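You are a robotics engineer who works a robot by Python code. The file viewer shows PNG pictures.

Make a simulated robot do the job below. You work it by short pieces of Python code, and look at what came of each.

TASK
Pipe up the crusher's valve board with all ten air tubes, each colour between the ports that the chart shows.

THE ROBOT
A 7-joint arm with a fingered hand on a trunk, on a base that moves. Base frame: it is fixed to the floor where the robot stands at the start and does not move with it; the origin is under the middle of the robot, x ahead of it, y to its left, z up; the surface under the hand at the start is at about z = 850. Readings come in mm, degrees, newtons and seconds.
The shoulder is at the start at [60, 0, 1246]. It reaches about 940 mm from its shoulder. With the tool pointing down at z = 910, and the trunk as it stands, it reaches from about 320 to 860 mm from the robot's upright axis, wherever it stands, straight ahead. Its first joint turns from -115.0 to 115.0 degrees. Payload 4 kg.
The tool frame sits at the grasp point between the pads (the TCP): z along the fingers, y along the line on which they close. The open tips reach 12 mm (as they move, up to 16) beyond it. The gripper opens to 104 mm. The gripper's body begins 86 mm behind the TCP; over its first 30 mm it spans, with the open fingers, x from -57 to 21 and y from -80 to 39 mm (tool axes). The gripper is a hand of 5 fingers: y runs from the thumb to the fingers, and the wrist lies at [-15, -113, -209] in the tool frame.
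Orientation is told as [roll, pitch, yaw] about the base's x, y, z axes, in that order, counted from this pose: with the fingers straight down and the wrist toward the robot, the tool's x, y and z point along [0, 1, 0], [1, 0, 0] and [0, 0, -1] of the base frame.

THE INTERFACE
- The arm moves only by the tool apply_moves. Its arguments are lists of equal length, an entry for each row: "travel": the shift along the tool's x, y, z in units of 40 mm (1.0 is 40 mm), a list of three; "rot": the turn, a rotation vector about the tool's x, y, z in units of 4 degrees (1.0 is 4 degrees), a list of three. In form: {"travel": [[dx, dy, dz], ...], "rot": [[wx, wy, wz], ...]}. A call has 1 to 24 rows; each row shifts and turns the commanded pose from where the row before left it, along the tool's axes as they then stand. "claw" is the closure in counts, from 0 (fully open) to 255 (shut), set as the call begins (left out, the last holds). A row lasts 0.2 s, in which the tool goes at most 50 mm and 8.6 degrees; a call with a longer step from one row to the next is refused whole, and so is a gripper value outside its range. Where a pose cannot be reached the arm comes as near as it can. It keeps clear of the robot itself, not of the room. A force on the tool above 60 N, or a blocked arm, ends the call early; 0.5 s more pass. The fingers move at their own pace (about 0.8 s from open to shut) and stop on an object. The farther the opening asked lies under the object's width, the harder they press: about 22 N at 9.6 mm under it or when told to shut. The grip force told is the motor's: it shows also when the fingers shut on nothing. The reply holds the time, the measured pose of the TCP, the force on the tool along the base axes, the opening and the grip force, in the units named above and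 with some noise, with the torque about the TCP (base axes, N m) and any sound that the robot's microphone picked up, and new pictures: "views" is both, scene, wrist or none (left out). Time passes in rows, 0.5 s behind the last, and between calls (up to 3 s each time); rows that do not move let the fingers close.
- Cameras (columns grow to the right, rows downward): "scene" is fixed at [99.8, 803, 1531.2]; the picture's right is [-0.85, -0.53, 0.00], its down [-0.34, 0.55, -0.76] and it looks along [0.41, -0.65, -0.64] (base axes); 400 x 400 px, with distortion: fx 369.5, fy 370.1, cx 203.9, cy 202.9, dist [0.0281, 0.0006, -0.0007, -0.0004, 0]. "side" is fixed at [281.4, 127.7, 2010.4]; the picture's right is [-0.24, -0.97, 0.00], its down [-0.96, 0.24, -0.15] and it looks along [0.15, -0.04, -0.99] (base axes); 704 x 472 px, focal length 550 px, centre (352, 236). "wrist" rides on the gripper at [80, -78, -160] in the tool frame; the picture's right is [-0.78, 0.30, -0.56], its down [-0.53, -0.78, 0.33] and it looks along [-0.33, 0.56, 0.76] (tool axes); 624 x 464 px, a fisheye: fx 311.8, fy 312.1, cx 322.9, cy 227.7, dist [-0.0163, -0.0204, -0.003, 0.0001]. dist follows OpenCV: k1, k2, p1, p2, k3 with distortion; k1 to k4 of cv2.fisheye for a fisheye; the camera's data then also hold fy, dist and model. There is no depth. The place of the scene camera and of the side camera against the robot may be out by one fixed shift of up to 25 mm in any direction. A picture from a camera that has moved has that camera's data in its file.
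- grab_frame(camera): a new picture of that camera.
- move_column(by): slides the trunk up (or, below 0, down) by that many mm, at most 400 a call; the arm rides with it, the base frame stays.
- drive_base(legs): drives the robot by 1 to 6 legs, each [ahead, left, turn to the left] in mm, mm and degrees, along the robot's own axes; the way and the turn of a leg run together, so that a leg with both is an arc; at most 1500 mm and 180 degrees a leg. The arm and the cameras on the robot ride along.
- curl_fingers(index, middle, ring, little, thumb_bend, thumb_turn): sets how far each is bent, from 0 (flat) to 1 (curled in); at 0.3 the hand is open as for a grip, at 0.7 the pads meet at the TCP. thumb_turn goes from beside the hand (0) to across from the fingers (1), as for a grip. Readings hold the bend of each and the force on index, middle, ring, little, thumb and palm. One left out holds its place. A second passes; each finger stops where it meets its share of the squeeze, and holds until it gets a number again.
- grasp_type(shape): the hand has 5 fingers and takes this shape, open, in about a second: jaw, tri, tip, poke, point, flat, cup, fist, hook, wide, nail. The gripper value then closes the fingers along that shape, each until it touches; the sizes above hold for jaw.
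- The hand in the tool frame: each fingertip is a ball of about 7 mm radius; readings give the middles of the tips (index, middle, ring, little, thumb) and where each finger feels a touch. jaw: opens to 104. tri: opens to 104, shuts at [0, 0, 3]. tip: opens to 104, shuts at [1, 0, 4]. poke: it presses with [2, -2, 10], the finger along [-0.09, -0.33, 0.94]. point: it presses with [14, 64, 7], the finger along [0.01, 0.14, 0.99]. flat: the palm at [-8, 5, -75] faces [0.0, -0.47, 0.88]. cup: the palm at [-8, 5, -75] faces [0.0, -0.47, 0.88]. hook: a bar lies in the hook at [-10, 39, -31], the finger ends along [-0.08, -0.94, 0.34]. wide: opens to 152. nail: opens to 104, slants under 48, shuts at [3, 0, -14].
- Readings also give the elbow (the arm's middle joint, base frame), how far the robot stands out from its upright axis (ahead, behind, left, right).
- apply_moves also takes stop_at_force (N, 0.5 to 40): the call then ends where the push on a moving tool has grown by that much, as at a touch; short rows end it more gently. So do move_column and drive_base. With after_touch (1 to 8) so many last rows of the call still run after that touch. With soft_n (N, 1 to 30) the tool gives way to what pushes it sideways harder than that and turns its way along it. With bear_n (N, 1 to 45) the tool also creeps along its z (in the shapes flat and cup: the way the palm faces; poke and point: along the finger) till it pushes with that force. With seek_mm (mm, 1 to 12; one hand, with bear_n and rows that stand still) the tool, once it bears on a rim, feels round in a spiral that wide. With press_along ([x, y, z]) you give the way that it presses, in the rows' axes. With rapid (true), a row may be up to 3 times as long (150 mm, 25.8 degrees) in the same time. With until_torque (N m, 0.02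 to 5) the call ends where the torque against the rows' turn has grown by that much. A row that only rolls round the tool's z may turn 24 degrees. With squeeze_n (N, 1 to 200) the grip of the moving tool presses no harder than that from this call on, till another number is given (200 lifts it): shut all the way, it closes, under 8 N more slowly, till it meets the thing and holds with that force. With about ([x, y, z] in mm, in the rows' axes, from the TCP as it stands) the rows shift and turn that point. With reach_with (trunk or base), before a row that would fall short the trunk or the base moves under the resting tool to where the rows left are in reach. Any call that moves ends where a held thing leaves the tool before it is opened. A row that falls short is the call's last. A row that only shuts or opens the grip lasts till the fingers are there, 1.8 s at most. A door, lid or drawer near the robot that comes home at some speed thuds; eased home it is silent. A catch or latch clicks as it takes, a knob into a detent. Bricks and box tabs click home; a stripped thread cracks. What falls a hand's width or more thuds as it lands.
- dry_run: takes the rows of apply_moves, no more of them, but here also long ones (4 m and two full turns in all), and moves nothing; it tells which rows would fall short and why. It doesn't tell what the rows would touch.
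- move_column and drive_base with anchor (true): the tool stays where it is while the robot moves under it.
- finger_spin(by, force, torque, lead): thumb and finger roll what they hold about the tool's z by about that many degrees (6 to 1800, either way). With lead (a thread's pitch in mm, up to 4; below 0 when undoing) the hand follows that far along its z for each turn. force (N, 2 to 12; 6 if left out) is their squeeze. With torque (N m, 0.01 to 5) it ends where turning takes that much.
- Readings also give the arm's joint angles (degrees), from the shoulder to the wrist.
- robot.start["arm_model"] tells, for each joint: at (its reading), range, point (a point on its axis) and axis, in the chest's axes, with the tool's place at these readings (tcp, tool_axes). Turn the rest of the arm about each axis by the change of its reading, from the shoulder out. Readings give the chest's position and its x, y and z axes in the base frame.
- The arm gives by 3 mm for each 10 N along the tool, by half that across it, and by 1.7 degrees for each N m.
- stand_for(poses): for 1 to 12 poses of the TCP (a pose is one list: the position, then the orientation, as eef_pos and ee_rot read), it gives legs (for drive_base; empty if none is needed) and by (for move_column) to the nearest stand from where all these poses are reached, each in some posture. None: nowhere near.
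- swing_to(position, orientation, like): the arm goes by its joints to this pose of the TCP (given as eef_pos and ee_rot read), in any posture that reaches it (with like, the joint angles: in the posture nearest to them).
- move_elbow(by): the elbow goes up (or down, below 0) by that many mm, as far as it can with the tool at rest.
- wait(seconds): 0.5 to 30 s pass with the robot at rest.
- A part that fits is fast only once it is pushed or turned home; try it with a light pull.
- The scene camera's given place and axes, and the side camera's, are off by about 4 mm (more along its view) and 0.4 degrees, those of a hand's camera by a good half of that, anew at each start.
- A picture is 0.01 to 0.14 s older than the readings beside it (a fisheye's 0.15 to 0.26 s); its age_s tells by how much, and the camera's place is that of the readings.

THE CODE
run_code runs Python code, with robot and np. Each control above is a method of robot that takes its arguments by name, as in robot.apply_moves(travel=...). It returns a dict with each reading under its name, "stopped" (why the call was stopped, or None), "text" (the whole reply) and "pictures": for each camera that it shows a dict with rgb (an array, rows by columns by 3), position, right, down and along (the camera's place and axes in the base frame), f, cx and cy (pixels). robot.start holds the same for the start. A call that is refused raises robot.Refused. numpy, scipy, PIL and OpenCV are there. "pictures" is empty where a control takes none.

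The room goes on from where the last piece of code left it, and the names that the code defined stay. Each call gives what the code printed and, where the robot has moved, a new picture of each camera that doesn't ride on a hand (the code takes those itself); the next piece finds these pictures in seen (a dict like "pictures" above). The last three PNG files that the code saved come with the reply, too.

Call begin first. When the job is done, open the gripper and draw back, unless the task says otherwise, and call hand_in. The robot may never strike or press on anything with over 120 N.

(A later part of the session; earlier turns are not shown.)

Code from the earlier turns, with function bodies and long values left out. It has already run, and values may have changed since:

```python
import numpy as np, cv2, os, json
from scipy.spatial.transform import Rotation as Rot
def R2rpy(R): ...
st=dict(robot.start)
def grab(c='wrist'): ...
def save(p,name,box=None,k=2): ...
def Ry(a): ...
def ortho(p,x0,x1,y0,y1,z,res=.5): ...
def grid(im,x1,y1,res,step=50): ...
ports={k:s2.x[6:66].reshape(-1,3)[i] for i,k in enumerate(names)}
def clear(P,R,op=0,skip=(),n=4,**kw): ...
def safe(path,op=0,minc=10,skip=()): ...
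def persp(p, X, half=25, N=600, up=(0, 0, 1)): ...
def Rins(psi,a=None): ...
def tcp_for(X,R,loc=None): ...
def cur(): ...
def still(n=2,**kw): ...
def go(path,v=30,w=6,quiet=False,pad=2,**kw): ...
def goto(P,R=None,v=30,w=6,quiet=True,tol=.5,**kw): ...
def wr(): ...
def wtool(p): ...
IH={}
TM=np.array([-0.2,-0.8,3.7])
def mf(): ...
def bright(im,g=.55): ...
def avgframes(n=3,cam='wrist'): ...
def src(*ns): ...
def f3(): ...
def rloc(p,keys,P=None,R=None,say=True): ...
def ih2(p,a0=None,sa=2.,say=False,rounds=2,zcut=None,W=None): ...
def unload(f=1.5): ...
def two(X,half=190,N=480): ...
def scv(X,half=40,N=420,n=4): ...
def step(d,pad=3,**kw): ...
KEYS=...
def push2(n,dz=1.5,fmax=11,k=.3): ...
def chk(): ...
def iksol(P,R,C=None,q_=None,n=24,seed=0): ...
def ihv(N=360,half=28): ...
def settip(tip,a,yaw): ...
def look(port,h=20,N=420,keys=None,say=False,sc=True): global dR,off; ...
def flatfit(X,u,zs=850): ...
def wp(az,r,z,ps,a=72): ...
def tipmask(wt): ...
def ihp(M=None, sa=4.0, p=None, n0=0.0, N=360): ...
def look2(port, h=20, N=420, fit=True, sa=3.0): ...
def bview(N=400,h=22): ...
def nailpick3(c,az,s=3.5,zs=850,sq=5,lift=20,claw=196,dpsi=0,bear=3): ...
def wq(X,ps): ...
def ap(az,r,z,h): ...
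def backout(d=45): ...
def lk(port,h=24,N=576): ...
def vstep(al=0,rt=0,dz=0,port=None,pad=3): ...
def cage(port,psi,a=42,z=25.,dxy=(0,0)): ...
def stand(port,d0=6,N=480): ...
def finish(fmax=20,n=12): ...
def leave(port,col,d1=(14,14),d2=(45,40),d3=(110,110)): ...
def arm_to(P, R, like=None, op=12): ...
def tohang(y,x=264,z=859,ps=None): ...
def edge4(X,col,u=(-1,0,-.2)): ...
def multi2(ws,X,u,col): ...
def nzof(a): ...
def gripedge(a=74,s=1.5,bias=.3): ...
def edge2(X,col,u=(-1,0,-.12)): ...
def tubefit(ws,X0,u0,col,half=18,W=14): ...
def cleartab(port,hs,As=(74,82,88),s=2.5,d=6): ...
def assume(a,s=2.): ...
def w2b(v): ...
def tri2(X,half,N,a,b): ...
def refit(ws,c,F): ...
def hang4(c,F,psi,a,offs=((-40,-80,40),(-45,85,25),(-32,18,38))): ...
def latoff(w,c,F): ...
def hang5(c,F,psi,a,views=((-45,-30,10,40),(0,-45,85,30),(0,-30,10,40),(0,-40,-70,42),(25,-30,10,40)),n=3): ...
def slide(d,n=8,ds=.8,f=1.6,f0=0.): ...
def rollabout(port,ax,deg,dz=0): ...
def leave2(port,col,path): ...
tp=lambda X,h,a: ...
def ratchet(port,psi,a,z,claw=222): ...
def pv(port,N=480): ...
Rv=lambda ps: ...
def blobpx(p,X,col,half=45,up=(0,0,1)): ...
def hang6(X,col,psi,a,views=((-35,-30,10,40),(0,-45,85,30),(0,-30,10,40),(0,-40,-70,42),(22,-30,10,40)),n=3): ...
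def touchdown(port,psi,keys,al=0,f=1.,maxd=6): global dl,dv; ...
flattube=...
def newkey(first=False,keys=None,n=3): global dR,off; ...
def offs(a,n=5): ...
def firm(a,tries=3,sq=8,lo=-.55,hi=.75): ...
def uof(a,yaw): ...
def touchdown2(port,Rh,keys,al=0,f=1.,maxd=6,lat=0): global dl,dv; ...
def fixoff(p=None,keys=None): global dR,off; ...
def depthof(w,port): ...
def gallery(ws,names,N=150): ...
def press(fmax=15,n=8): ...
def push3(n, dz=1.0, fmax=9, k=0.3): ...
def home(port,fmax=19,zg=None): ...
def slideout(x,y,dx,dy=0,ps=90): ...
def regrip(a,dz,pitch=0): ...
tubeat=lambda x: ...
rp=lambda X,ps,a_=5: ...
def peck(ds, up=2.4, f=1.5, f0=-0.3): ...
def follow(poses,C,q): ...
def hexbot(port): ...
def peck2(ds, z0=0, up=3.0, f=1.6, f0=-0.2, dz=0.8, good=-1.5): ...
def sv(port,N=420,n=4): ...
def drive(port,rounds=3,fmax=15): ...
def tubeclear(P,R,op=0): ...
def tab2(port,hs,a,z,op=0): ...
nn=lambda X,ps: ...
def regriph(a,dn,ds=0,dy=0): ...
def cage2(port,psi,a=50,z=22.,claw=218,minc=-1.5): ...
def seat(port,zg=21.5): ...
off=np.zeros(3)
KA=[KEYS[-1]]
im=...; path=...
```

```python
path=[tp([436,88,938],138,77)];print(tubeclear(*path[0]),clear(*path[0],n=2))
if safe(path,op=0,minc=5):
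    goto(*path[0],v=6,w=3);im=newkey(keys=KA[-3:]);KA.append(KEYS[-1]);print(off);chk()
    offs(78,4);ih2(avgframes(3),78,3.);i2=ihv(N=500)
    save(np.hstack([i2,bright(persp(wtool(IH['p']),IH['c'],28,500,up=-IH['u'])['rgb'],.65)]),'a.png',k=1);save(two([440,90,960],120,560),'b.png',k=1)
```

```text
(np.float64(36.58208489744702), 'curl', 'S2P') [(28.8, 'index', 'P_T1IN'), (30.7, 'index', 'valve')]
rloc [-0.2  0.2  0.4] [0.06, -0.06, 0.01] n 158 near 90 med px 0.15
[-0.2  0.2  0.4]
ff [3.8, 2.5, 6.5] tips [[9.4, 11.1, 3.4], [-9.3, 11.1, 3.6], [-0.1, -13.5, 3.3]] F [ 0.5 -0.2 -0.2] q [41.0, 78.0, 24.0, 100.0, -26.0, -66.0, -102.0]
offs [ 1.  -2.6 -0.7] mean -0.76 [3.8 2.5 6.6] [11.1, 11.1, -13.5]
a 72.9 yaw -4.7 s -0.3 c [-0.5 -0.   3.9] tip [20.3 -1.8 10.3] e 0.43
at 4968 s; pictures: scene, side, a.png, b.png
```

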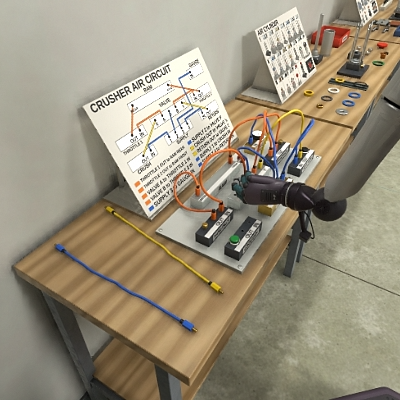

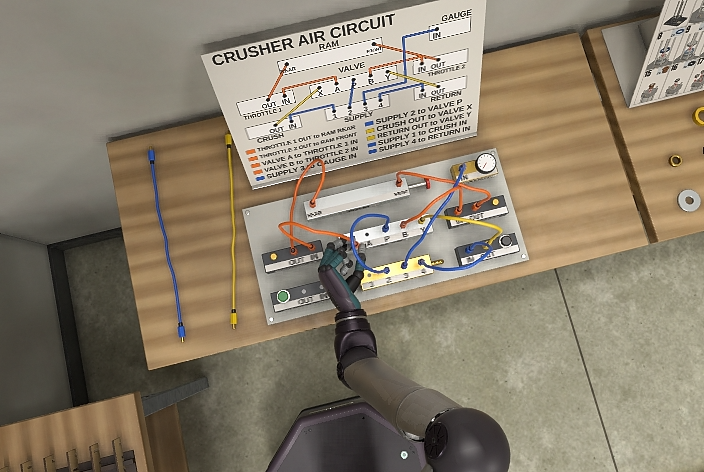

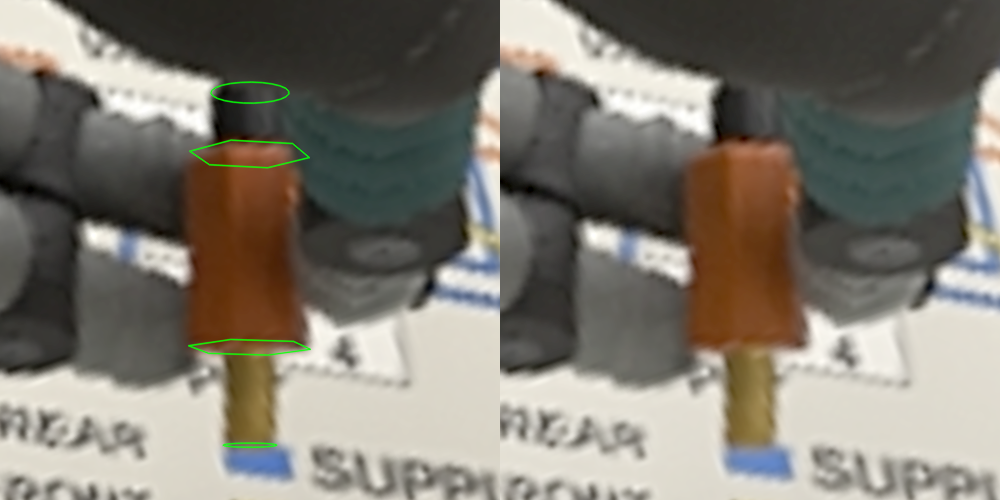

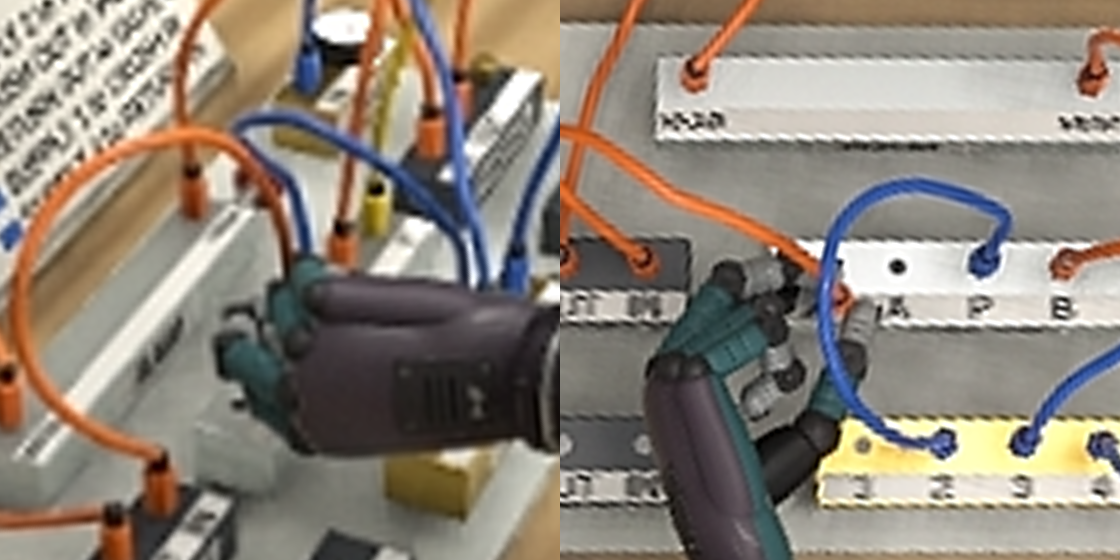

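```python
settip([20.7,-2.4,8.6],77.3,-5.)
KEYSET=KA[:3]
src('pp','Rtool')
def Rup(h):
    # hand orientation at azimuth h that makes the held plug upright
    R=Rins(h-90,IH['a']);u=R@IH['u'];ax=np.cross(u,[0,0,-1]);return Rot.from_rotvec(ax/np.linalg.norm(ax)*np.arcsin(np.linalg.norm(ax))).as_matrix()@R
for h in (130,135,140,145):
    Rh=Rup(h);P=ports['A']-Rh@IH['tip']+[0,0,-9]
    print(h,R2rpy(Rh),clear(P,Rh,n=3,skip=('A',)))
```

```text
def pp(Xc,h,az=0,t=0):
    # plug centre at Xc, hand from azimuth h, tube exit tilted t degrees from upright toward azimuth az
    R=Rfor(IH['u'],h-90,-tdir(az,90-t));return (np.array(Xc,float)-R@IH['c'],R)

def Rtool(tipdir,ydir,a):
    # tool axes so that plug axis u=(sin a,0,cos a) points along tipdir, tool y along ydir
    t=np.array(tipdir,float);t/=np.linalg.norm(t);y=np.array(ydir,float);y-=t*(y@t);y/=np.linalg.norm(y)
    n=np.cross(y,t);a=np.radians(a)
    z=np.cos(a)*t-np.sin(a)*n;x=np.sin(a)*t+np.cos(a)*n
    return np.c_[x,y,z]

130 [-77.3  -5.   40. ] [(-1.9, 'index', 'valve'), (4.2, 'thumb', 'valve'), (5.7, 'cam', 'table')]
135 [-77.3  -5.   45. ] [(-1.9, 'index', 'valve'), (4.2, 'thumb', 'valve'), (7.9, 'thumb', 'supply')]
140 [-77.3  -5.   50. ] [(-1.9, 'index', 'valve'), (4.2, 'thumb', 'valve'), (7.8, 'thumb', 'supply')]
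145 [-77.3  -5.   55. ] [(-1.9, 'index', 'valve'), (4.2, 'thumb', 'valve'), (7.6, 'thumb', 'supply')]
at 4968 s; pictures: none, as the robot has not moved
```

```python
Rh=Rup(137)
Pm=ports['A']+[-4,5,14]-Rh@IH['tip']-off
if safe([(Pm,Rh)],op=0,minc=3):
    go([(Pm,Rh)],v=6,w=2,quiet=True)
    r=touchdown2('A',Rh,KEYSET,al=.3,f=1.5,maxd=5.5)
    if r: 
        im2=look('A',h=25,keys=KEYSET,sc=False);save(np.hstack([r[1],im2,sv('A')]),'a.png',k=1);chk()
```

```text
tip-port [-0.5  1.3  4.9] tilt [0.1 0.1] F [ 0.4 -0.1  0.3]
lowered 2.1 [1.1, 1.1, 2.9] [-0.2  0.5  1.8]
tip-port [ 0.3 -0.2 -0.8] tilt [0.1 0.1] F [-0.2  0.5  1.8]
ff [4.3, 2.5, 6.4] tips [[9.4, 11.1, 3.4], [-9.3, 11.1, 3.6], [-0.1, -13.5, 3.3]] F [-0.2  0.5  1.8] q [42.0, 84.0, 24.0, 91.0, -31.0, -65.0, -96.0]
at 4974 s; pictures: scene, side, a.png
```

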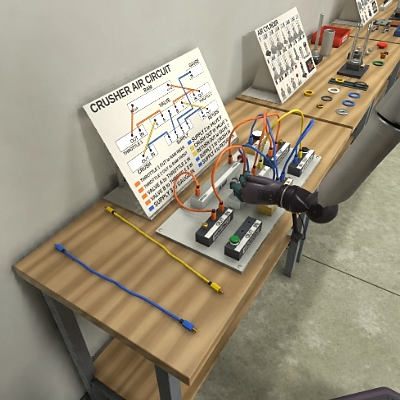

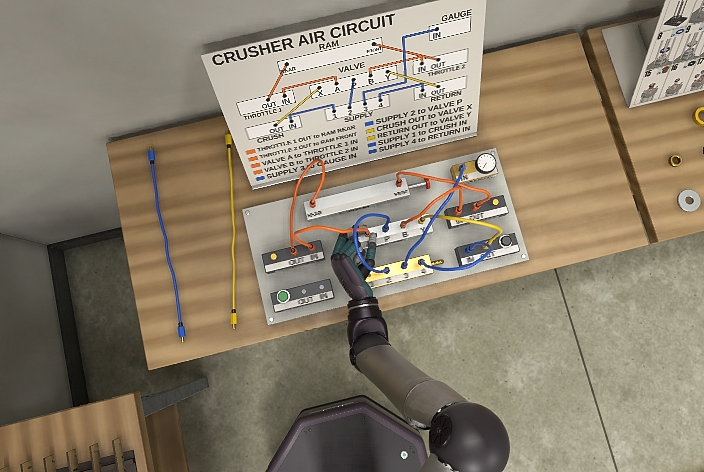

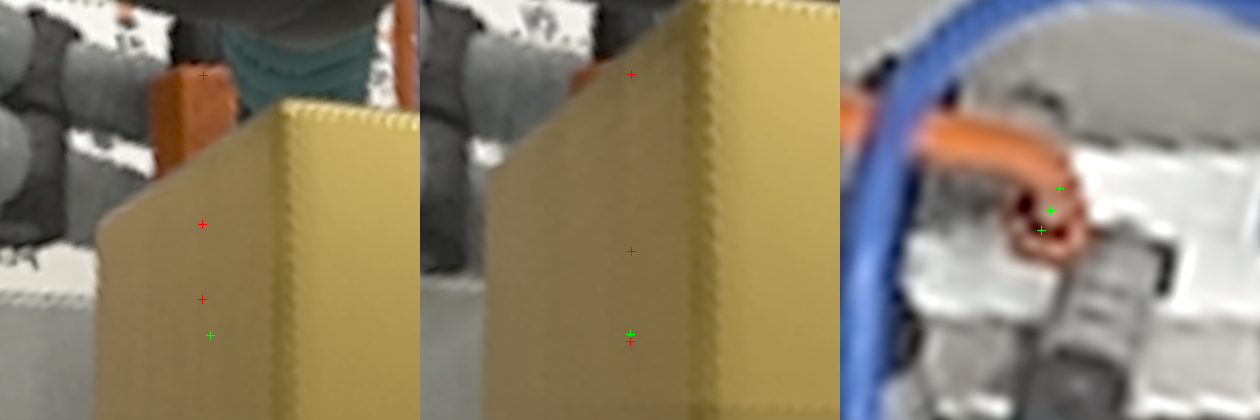

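```python
still(2,squeeze_n=10)
push2(3,.9,5.5,k=0.)
im2=look('A',h=35,keys=KEYSET,sc=False);save(np.hstack([im2,sv('A'),scv(ports['A']+[0,0,15],40,420,n=6)['rgb']]),'a.png',k=1);chk()
```

```text
0.9 [-0.5  1.2  2.4] [5.9, 4.0, 9.2]  | 1.8 [-0.4  1.8  3.8] [5.9, 4.1, 9.2]  | 2.7 [-0.5  1.6  3.9] [5.9, 4.0, 9.0]  | 
tip-port [ 0.5 -0.9 -3.1] tilt [0.2 0.1] F [-0.5  1.6  3.9]
ff [5.9, 4.0, 9.0] tips [[9.4, 11.1, 3.4], [-8.8, 11.6, 3.7], [-0.8, -11.9, 3.0]] F [-0.5  1.6  3.9] q [42.0, 84.0, 24.0, 91.0, -32.0, -65.0, -96.0]
at 4978 s; pictures: scene, side, a.png
```

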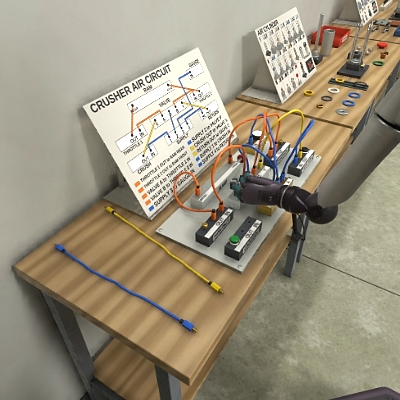

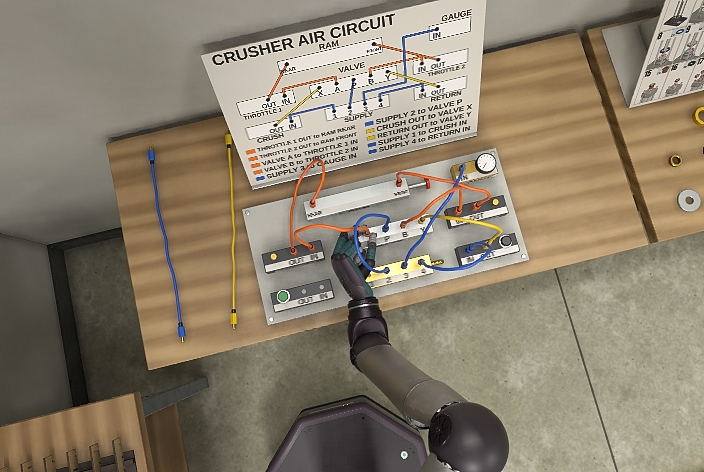

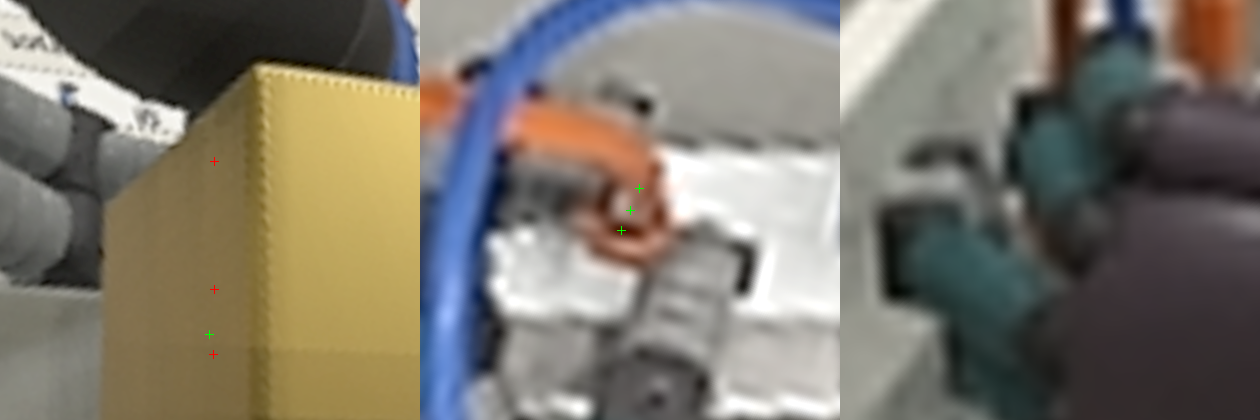

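```python
step([0,.4,0],pad=1)
push2(5,1.,8.5,k=0.)
im2=look('A',h=35,keys=KEYSET,sc=False);save(np.hstack([im2,sv('A'),scv(ports['A']+[0,0,15],40,420,n=6)['rgb']]),'a.png',k=1);chk();f3()
```

```text
1.0 [-0.7  0.8  4.2] [5.3, 4.0, 9.4]  | 2.0 [-0.4  1.   4.7] [5.7, 4.1, 9.4]  | 3.0 [0.1 1.2 5.7] [6.4, 4.0, 9.5]  | 4.0 [0.1 1.2 6.3] [6.4, 3.9, 9.7]  | 5.0 [-0.2  0.9  8.3] [6.8, 4.0, 9.7]  | 
rloc: few 2
tip-port [ 1.6 -0.9 -9.6] tilt [ 0. -0.] F [-0.2  0.9  8.3]
ff [6.8, 4.0, 9.7] tips [[9.4, 11.1, 3.4], [-8.8, 11.6, 3.7], [-0.8, -11.9, 3.0]] F [-0.2  0.9  8.3] q [42.0, 85.0, 24.0, 90.0, -32.0, -66.0, -96.0]
bend [0.67, 0.67, 0.67] ff [6.8, 4.0, 9.7] tips [[9.4, 11.1, 3.4], [-8.8, 11.6, 3.7], [-0.8, -11.9, 3.0]] ['touch: [[10.2, 5.9, 3.4], [-9.3, 6.0, 2.2], -, -, [-0.3, -7.4, 1.8]]'] F [-0.2, 0.6, 9.4]
at 4983 s; pictures: scene, side, a.png
```

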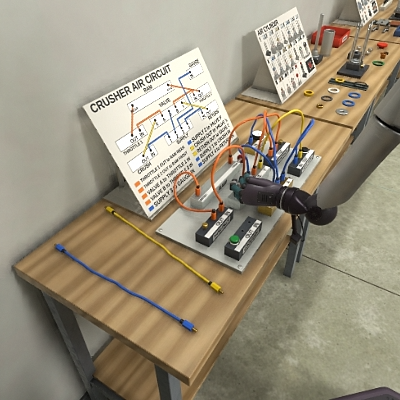

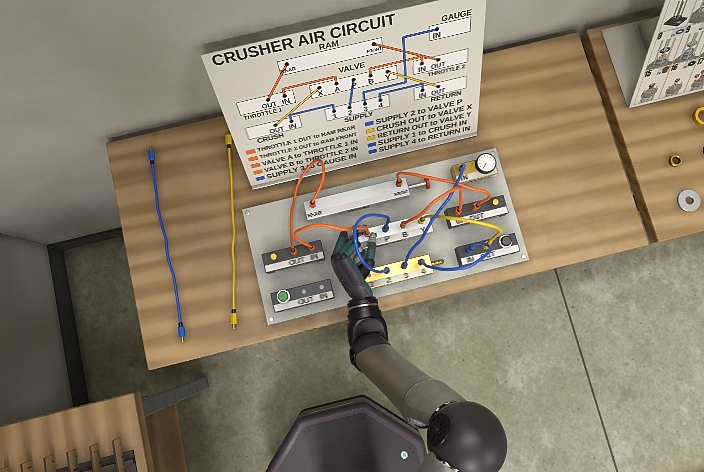

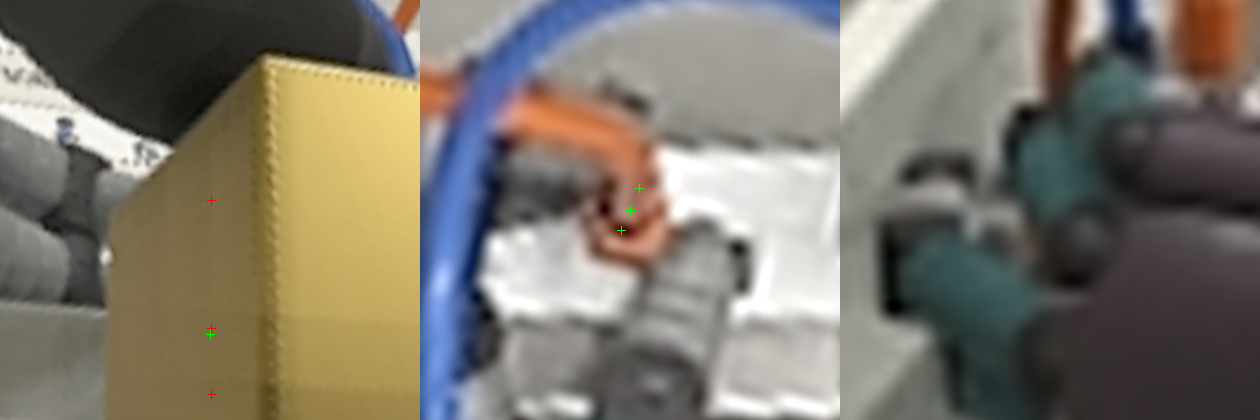

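```python
unload()
tab2('A',range(110,150,5),55,22,op=5)
im=cage2('A',35,55,22)
if im is not None: save(np.hstack([im,sv('A',480)]),'a.png',k=1);chk()
```

```text
unloaded [-0.  -0.3  1.5]
A 55 22 110: 8 ind/valve, 18 pal | 115: 8 ind/valve, 13 pal | 120: 8 ind/valve, 8 pal | 125: 8 ind/valve, 2 pal | 130: 8 ind/valve, -3 pal | 135: 8 ind/valve, -8 pal | 140: 8 ind/valve, -12 pal | 145: 8 ind/valve, -16 pal
rloc [-0.  0. -0.] [0.0, -0.0, 0.0] n 63 near 20 med px 1.19
A depth 4.8 lean [-5.1  1. ] e 0.50 grip z 21.8 axis-grip [-2.5  0.6  0. ]
ff [0.0, 0.0, 0.3] tips [[8.0, 15.3, 3.5], [-9.2, 13.6, 3.6], [0.4, -16.6, 4.0]] F [0.1 0.4 0.1] q [40.0, 73.0, 29.0, 94.0, -4.0, -42.0, -97.0]
at 4988 s; pictures: scene, side, a.png
```

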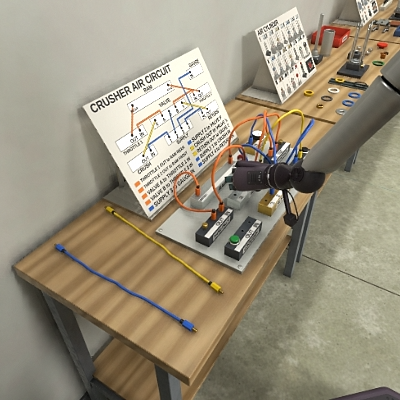

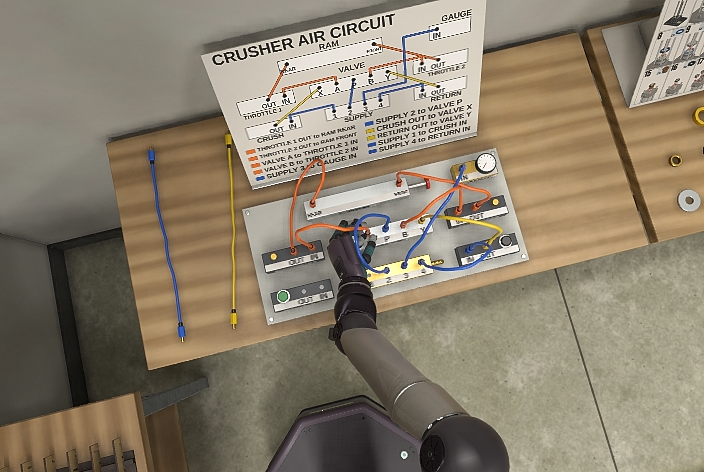

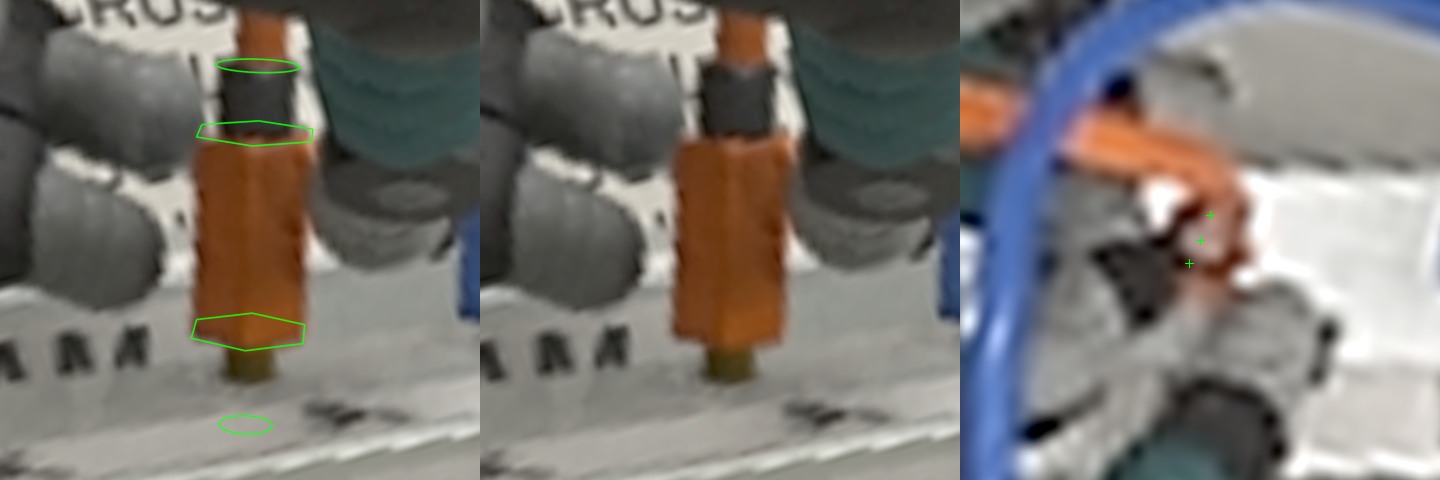

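```python
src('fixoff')
p=avgframes(3)
for ks in (KA[:1],KA[1:2],KA[2:3],KA[:3]):
    P,R=rloc(p,ks,say=True)
save(bright(p['rgb'],.8),'a.png',k=1.5)
```

```text
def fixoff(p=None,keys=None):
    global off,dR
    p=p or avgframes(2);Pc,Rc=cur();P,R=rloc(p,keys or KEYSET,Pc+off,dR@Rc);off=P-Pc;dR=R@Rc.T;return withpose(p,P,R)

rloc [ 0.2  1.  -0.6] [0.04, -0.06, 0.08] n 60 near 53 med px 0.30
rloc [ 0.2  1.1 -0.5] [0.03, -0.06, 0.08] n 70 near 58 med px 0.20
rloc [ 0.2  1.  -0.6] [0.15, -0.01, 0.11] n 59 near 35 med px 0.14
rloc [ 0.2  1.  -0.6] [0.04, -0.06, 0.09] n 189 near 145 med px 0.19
at 4988 s; pictures: a.png
```

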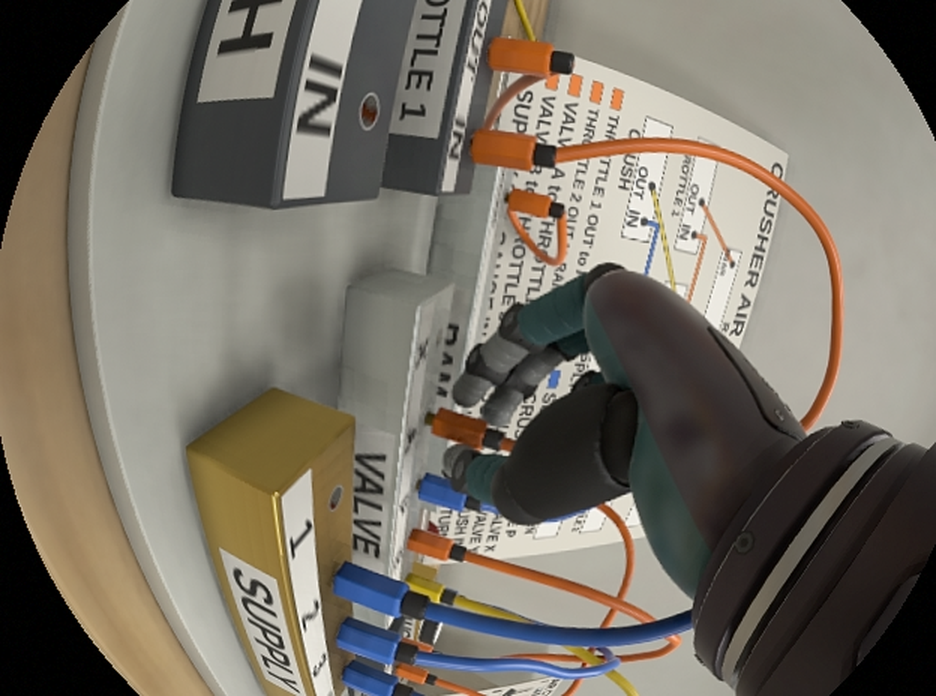

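```python
off=P-cur()[0];dR=R@cur()[1].T
im=stand('A');save(im,'b.png',k=1)
print(off)
```

```text
rloc [ 0.2  1.  -0.6] [0.05, -0.06, 0.09] n 189 near 145 med px 0.19
A depth 5.3 lean [-5.6  1.9] e 0.50 grip z 21.3 axis-grip [-2.4  0.5  0. ]
[ 0.2  1.  -0.6]
at 4988 s; pictures: b.png
```

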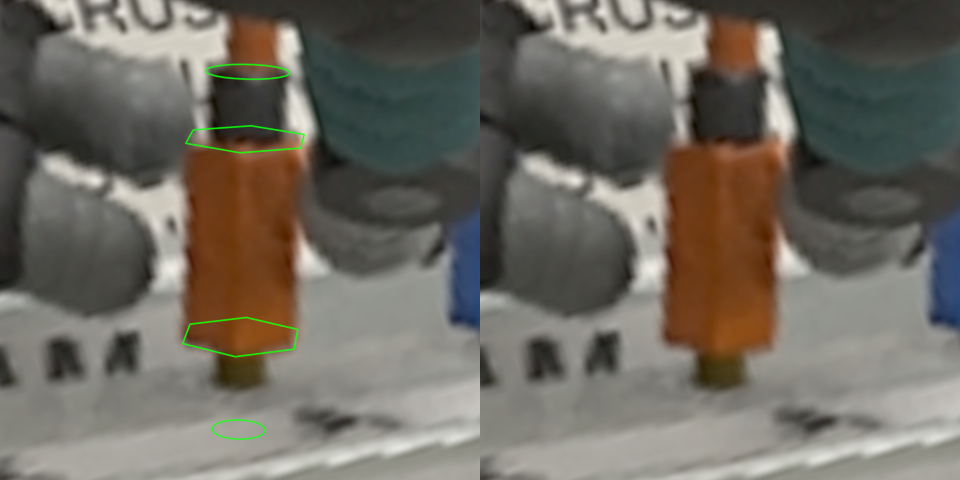

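```python
X=ports['A'];g=cur()[0]+off+dR@cur()[1]@TM-X;n=cur()[1][:2,2];n=n/np.linalg.norm(n);print(g)
step(np.r_[-n*.2-g[:2],22.8-g[2]],pad=2)
still(7,claw=255,squeeze_n=3);f3()
if max(st['finger forces'][0],st['finger forces'][1])>.8:
    still(3,squeeze_n=10);still(2,squeeze_n=16);f3();im=stand('A',d0=5.5);save(np.hstack([im,sv('A',480)]),'a.png',k=1);print(mf())
```

```text
[ 0.4  0.2 21.3]
bend [0.66, 0.67, 0.68] ff [1.2, 1.5, 2.8] tips [[9.4, 11.7, 4.3], [-9.1, 11.4, 4.8], [-0.4, -11.9, 2.8]] ['touch: [[6.8, 7.6, 7.3], [-6.0, 5.8, 5.0], -, -, [-1.0, -5.8, 3.8]]'] F [0.0, -0.8, 0.5]
bend [0.67, 0.69, 0.68] ff [7.3, 8.4, 14.0] tips [[8.9, 11.1, 4.1], [-8.3, 8.9, 2.7], [0.2, -9.8, 3.4]] ['touch: [[8.0, 7.5, 6.4], [-6.4, 6.1, 4.1], -, -, [0.1, -6.1, 3.9]]'] F [0.2, -0.1, 0.8]
rloc [-0.6  0.6 -0.1] [0.09, -0.06, 0.13] n 194 near 150 med px 0.19
A depth 5.5 lean [0.5 1. ] e 0.29 grip z 22.7 axis-grip [0.7 0.1 0. ]
[-0.3 -0.2  0.4]
at 4992 s; pictures: scene, side, a.png
```

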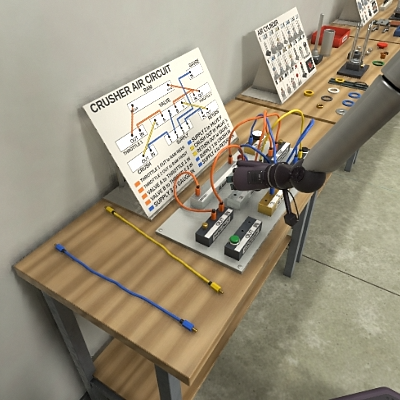

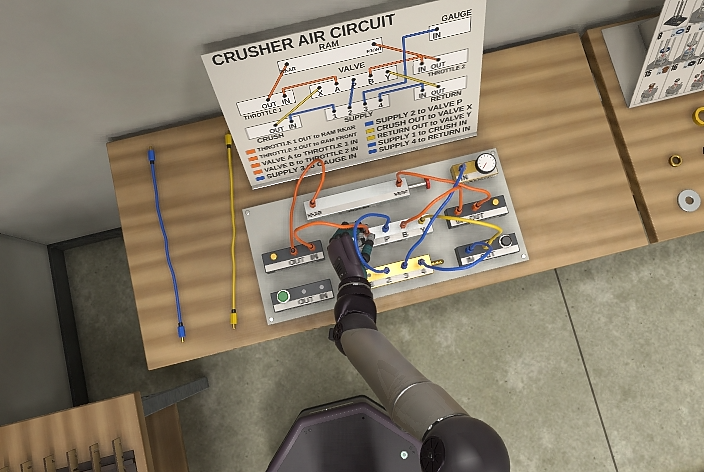

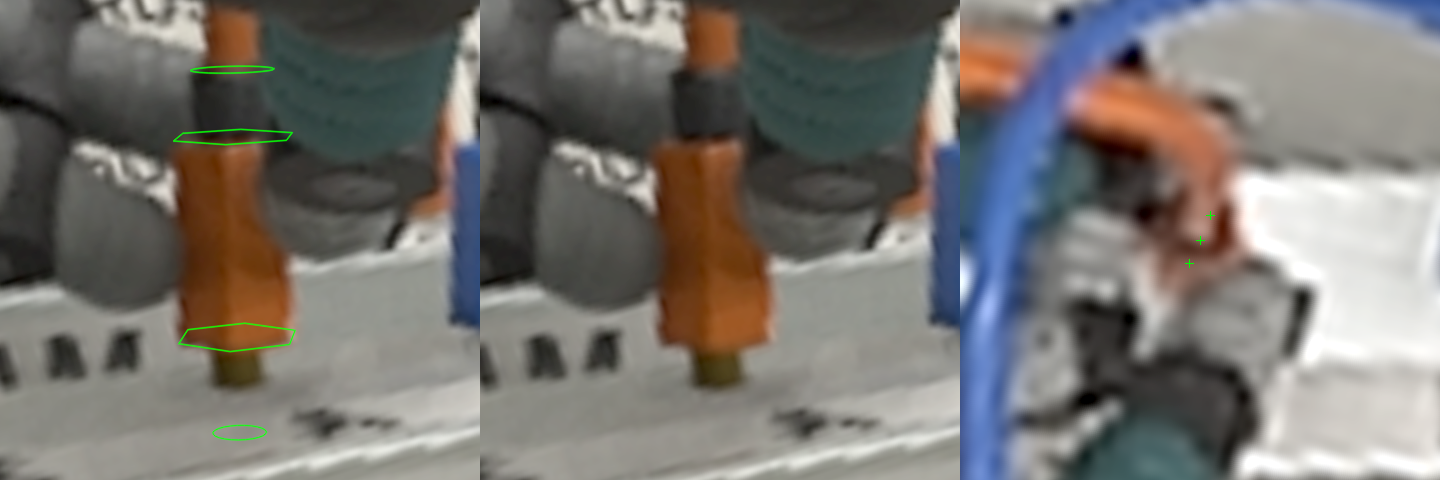

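```python
ok=push2(12,1.3,15,k=0.)
if ok: push2(2,1.2,15,k=0.)
im=stand('A',d0=10 if ok else 8);save(im,'a.png',k=1);print(ok)
```

```text
1.3 [-0.   0.5  3.5] [6.8, 10.2, 14.5]  | 2.6 [-0.   0.4  4.9] [6.4, 11.4, 14.9]  | 3.9 [-0.1  0.3  7.4] [6.4, 11.5, 15.5]  | 5.2 [-0.1  0.7  9.5] [6.8, 12.4, 15.7]  | 6.5 [-0.2  0.5 11.5] [7.0, 13.0, 16.1]  | 7.8 [-0.3  1.  12.9] [7.0, 13.1, 16.3]  | 9.1 [-0.6  0.8 13.6] [7.3, 12.9, 16.4]  | >> ['heard: snap']
10.4 [-0.9  0.5 13.3] [7.3, 11.1, 15.9] ['heard: snap'] | 
1.2 [-1.5  0.3 11.7] [6.9, 11.8, 16.7]  | 2.4 [-0.9  0.4 14.2] [7.1, 12.9, 16.8]  | 
rloc: few 4
A depth 11.7 lean [-6.8  2.3] e 0.59 grip z 9.9 axis-grip [-0.8  0.1  0. ]
True
at 5001 s; pictures: scene, side, a.png
```

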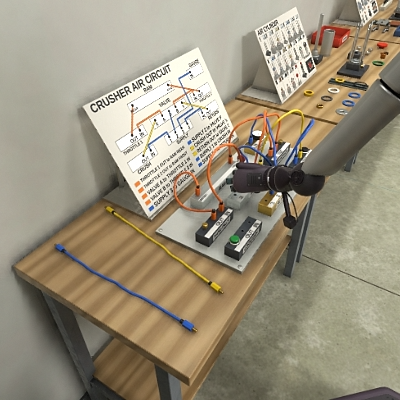

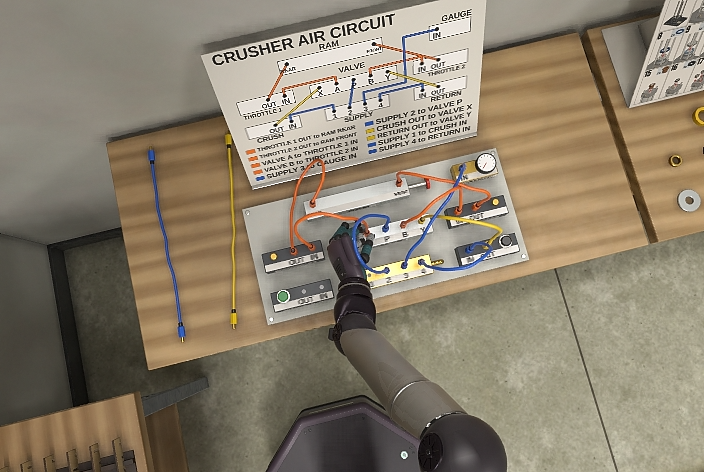

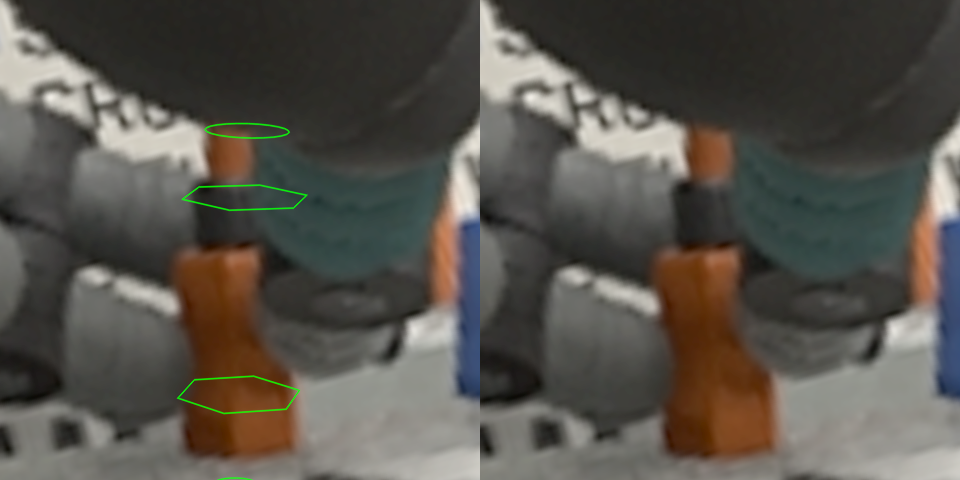

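```python
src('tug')
leave('A','o',d1=(14,12),d2=(50,32),d3=(120,75));chk()
save(two([450,120,960],170,560),'a.png',k=1);w=fixoff();save(bright(persp(w,ports['A']+[0,19,16],50,600)['rgb'],.75),'b.png',k=1)
```

```text
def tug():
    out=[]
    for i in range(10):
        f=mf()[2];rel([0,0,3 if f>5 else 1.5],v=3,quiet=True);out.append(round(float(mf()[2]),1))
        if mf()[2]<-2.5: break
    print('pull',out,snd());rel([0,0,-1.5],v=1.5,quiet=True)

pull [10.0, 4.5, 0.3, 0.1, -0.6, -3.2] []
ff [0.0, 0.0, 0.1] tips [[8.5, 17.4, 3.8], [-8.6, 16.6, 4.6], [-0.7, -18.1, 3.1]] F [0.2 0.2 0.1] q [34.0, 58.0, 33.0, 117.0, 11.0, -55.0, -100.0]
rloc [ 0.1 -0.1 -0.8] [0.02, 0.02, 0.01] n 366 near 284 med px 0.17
at 5017 s; pictures: scene, side, a.png, b.png
```

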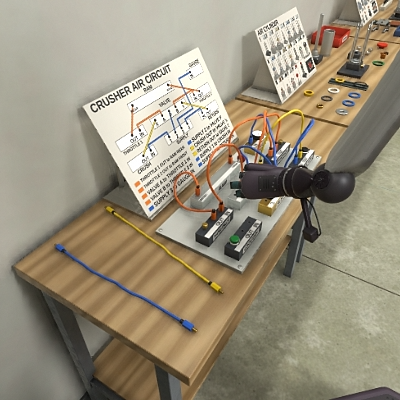

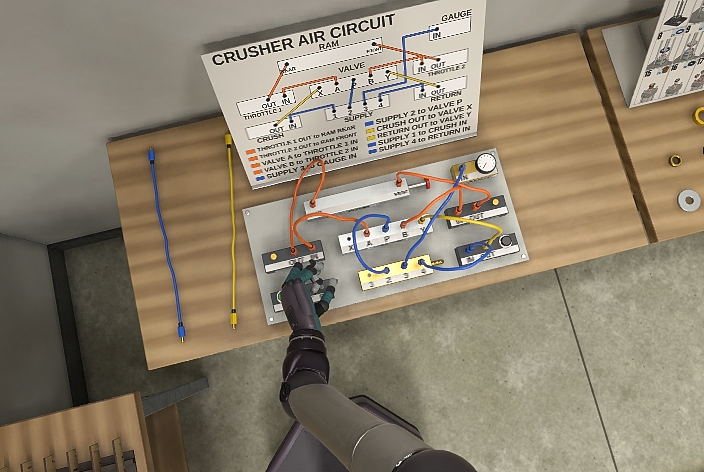

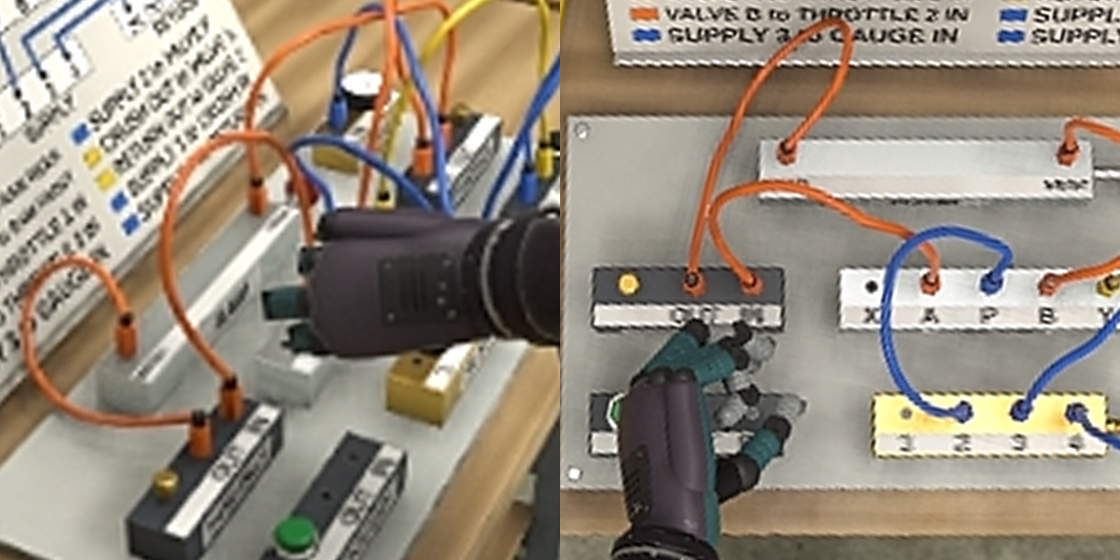

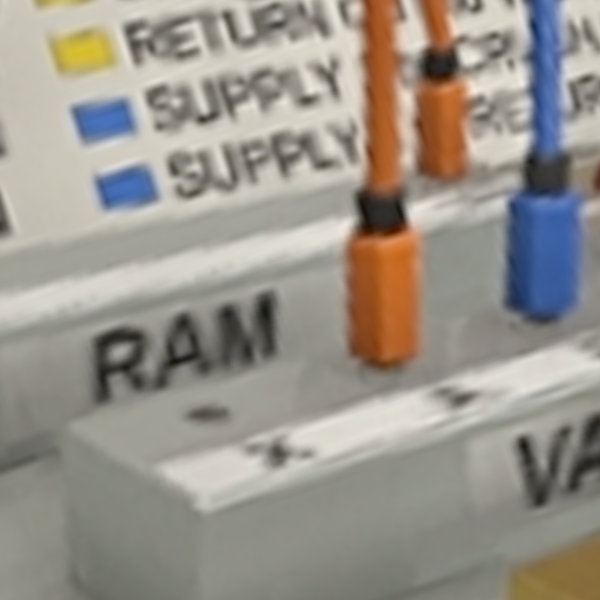

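```python
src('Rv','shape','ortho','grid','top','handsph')
q0=np.array(st['joint angles'])
def ikrep(P,R,C=None,q=None):
    s=iksol(P,R,C=C,q_=q0 if q is None else np.array(q,float));return (round(s[0][0]),np.round(s[0][1]).astype(int).tolist(),np.round(s[0][2]).astype(int).tolist()) if s else None
for ps in (90,60,30,0):
    print(ps,ikrep(tcp_for([420,357,870],Rv(ps),TM),Rv(ps)),ikrep(tcp_for([330,372,860],Rv(ps),TM),Rv(ps)))
for pit in (12,0,-25,-50):
    R=Ry(-pit*-1)@Rv(0) if False else Rot.from_rotvec([0,pit,0],degrees=True).as_matrix()@Rv(0)
    print(pit,(R@[0,-20,0]).round(1),ikrep([292,380,858],R))
```

```text
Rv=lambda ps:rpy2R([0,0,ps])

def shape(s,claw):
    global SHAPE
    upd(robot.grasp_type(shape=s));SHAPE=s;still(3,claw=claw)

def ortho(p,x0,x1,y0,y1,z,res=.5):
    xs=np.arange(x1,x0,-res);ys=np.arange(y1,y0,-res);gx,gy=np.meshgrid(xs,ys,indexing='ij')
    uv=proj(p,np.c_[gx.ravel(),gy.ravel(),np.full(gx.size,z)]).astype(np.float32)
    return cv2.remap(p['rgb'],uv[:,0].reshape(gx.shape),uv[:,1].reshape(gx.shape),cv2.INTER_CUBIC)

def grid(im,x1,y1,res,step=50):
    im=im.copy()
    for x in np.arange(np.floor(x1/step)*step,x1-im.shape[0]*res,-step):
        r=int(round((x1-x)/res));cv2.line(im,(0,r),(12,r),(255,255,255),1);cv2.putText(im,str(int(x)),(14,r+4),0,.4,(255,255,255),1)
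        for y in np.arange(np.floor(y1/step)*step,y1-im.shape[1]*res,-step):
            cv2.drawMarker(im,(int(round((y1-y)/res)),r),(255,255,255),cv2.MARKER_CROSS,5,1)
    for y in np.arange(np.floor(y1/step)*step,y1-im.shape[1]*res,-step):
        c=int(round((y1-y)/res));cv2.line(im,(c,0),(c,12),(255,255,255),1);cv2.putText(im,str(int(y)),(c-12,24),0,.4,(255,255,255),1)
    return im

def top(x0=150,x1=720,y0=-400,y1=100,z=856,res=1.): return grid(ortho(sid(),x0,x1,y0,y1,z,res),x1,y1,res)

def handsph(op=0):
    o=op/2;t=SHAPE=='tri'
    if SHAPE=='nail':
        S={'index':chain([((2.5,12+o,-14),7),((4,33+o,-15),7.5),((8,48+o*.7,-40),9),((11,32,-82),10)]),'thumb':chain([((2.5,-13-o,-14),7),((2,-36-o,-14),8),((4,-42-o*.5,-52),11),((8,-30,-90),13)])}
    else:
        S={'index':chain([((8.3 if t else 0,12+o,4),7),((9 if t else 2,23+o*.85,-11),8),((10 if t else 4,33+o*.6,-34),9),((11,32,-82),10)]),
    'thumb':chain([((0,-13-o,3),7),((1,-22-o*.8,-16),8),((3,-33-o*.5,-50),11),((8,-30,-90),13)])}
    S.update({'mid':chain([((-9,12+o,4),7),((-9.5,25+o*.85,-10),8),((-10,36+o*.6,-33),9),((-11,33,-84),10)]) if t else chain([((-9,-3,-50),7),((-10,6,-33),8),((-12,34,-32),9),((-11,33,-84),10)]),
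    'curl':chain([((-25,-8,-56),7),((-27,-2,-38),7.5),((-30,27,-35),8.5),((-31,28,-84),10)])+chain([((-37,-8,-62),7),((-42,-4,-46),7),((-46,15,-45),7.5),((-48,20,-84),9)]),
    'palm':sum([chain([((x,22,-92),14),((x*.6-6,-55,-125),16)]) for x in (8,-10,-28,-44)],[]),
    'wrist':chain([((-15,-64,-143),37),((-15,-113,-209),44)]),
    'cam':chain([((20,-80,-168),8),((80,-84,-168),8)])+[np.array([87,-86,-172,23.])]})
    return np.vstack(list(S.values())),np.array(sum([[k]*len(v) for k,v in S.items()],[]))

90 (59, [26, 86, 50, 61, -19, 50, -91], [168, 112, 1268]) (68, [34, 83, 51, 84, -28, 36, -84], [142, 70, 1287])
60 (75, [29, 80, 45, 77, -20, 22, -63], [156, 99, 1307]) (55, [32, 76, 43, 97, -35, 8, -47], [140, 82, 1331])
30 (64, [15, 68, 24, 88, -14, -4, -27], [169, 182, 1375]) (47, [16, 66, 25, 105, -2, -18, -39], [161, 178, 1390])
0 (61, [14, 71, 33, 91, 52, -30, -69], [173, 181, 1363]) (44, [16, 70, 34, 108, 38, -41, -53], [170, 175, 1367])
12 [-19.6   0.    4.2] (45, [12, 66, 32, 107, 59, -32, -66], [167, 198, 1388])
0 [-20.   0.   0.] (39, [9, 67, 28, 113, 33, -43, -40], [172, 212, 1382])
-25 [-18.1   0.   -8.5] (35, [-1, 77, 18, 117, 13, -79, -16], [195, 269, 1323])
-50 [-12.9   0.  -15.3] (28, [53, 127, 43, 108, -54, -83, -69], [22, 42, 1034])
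at 5017 s; pictures: none, as the robot has not moved
```

```python
path=[tp([330,240,1030],130,50),rp([370,330,1000],70,15),rp([420,357,940],90,0.01)]
if safe(path,op=12,minc=20):
    go(path,v=25,quiet=True);still(3,claw=248,squeeze_n=8);goto(*rp([420,357,900],90,.01),v=15);still(2)
    w=wr()
    for x in (385,400,420,440,470): print(x,flattube(w,x,360,'y'))
    c,F,im=flatfit([358,367],[-1,.1,0])
    save(np.hstack([grid(ortho(w,290,490,290,490,853,.5),490,490,.5),im]),'a.png',k=1.3)
```

```text
385 (np.float64(363.2), 7.800000000000001)
400 (np.float64(359.8), 7.800000000000001)
420 (np.float64(355.3), 7.2)
440 (np.float64(350.4), 8.6)
470 (np.float64(347.4), 2.6)
flat [357.4 367.2 856. ] az 169.5 e 0.19
at 5025 s; pictures: scene, side, a.png
```

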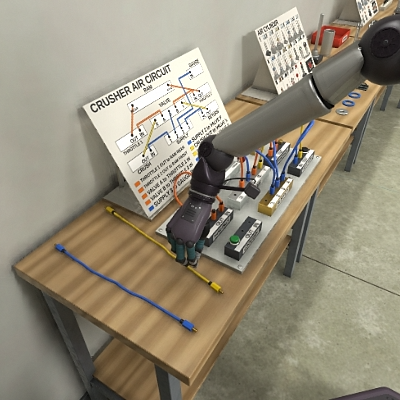

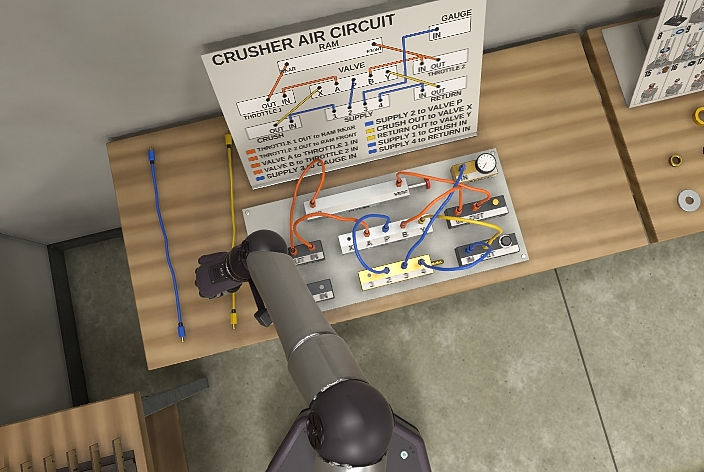

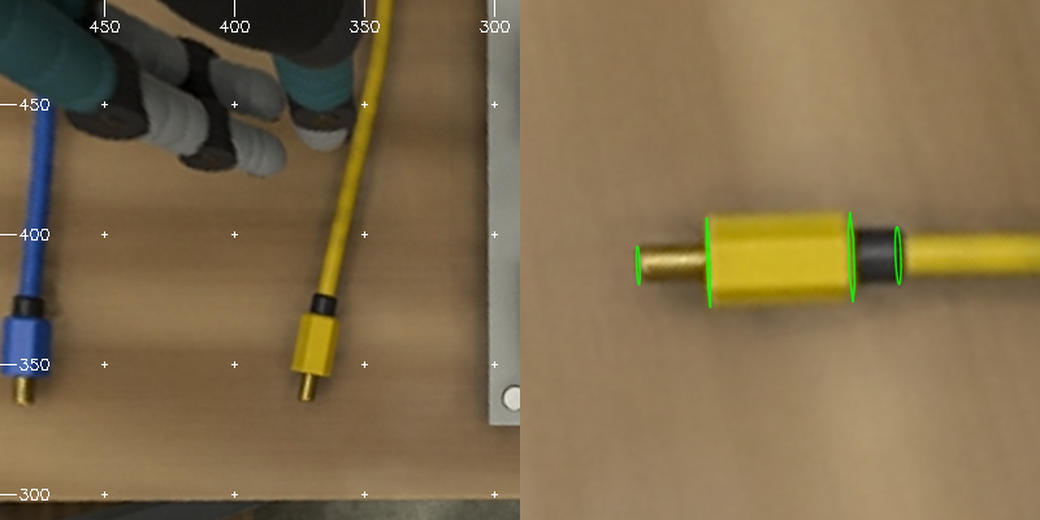

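```python
slideout(420,355.3,-84,12,ps=78)
goto(*rp([335,372,905],85,.01),v=15);still(2);w=wr()
for x in (305,315,330,350): print(x,flattube(w,x,378,'y'))
save(grid(ortho(w,230,400,300,470,854,.25),400,470,.25,step=10),'a.png',k=1.2)
```

```text
t 5028.5 pos [419.8, 357.9, 862.7] rot [-0.1, 0.2, 77.9] F [0.0, -0.6, -0.6] T [-0.03, 0.01, 0.0] w 3.0 ff [0.0, 0.0, 0.1, 0.0, 0.0, 0.0] stop stopped in row 8: the force on the tool changed by as much as was asked; the commanded pose now lies on the row's line, as far along as the tool got ["joints allow a turn about the tool's z of: [230.0, -80.0]", "stopped in row 8: the force on the tool changed by as much as was asked; the commanded pose now lies on the row's line, as far along as the tool got"]
touch at [419.8 357.9 862.7] [ 0.  -0.6 -0.6]
end [338.  368.7 862.6] [ 0.9 -0.2  2.2]
305 (np.float64(374.1), 7.2)
315 (np.float64(372.5), 7.6000000000000005)
330 (np.float64(369.6), 7.800000000000001)
350 (np.float64(378.2368421052632), 7.6000000000000005)
at 5037 s; pictures: scene, side, a.png
```

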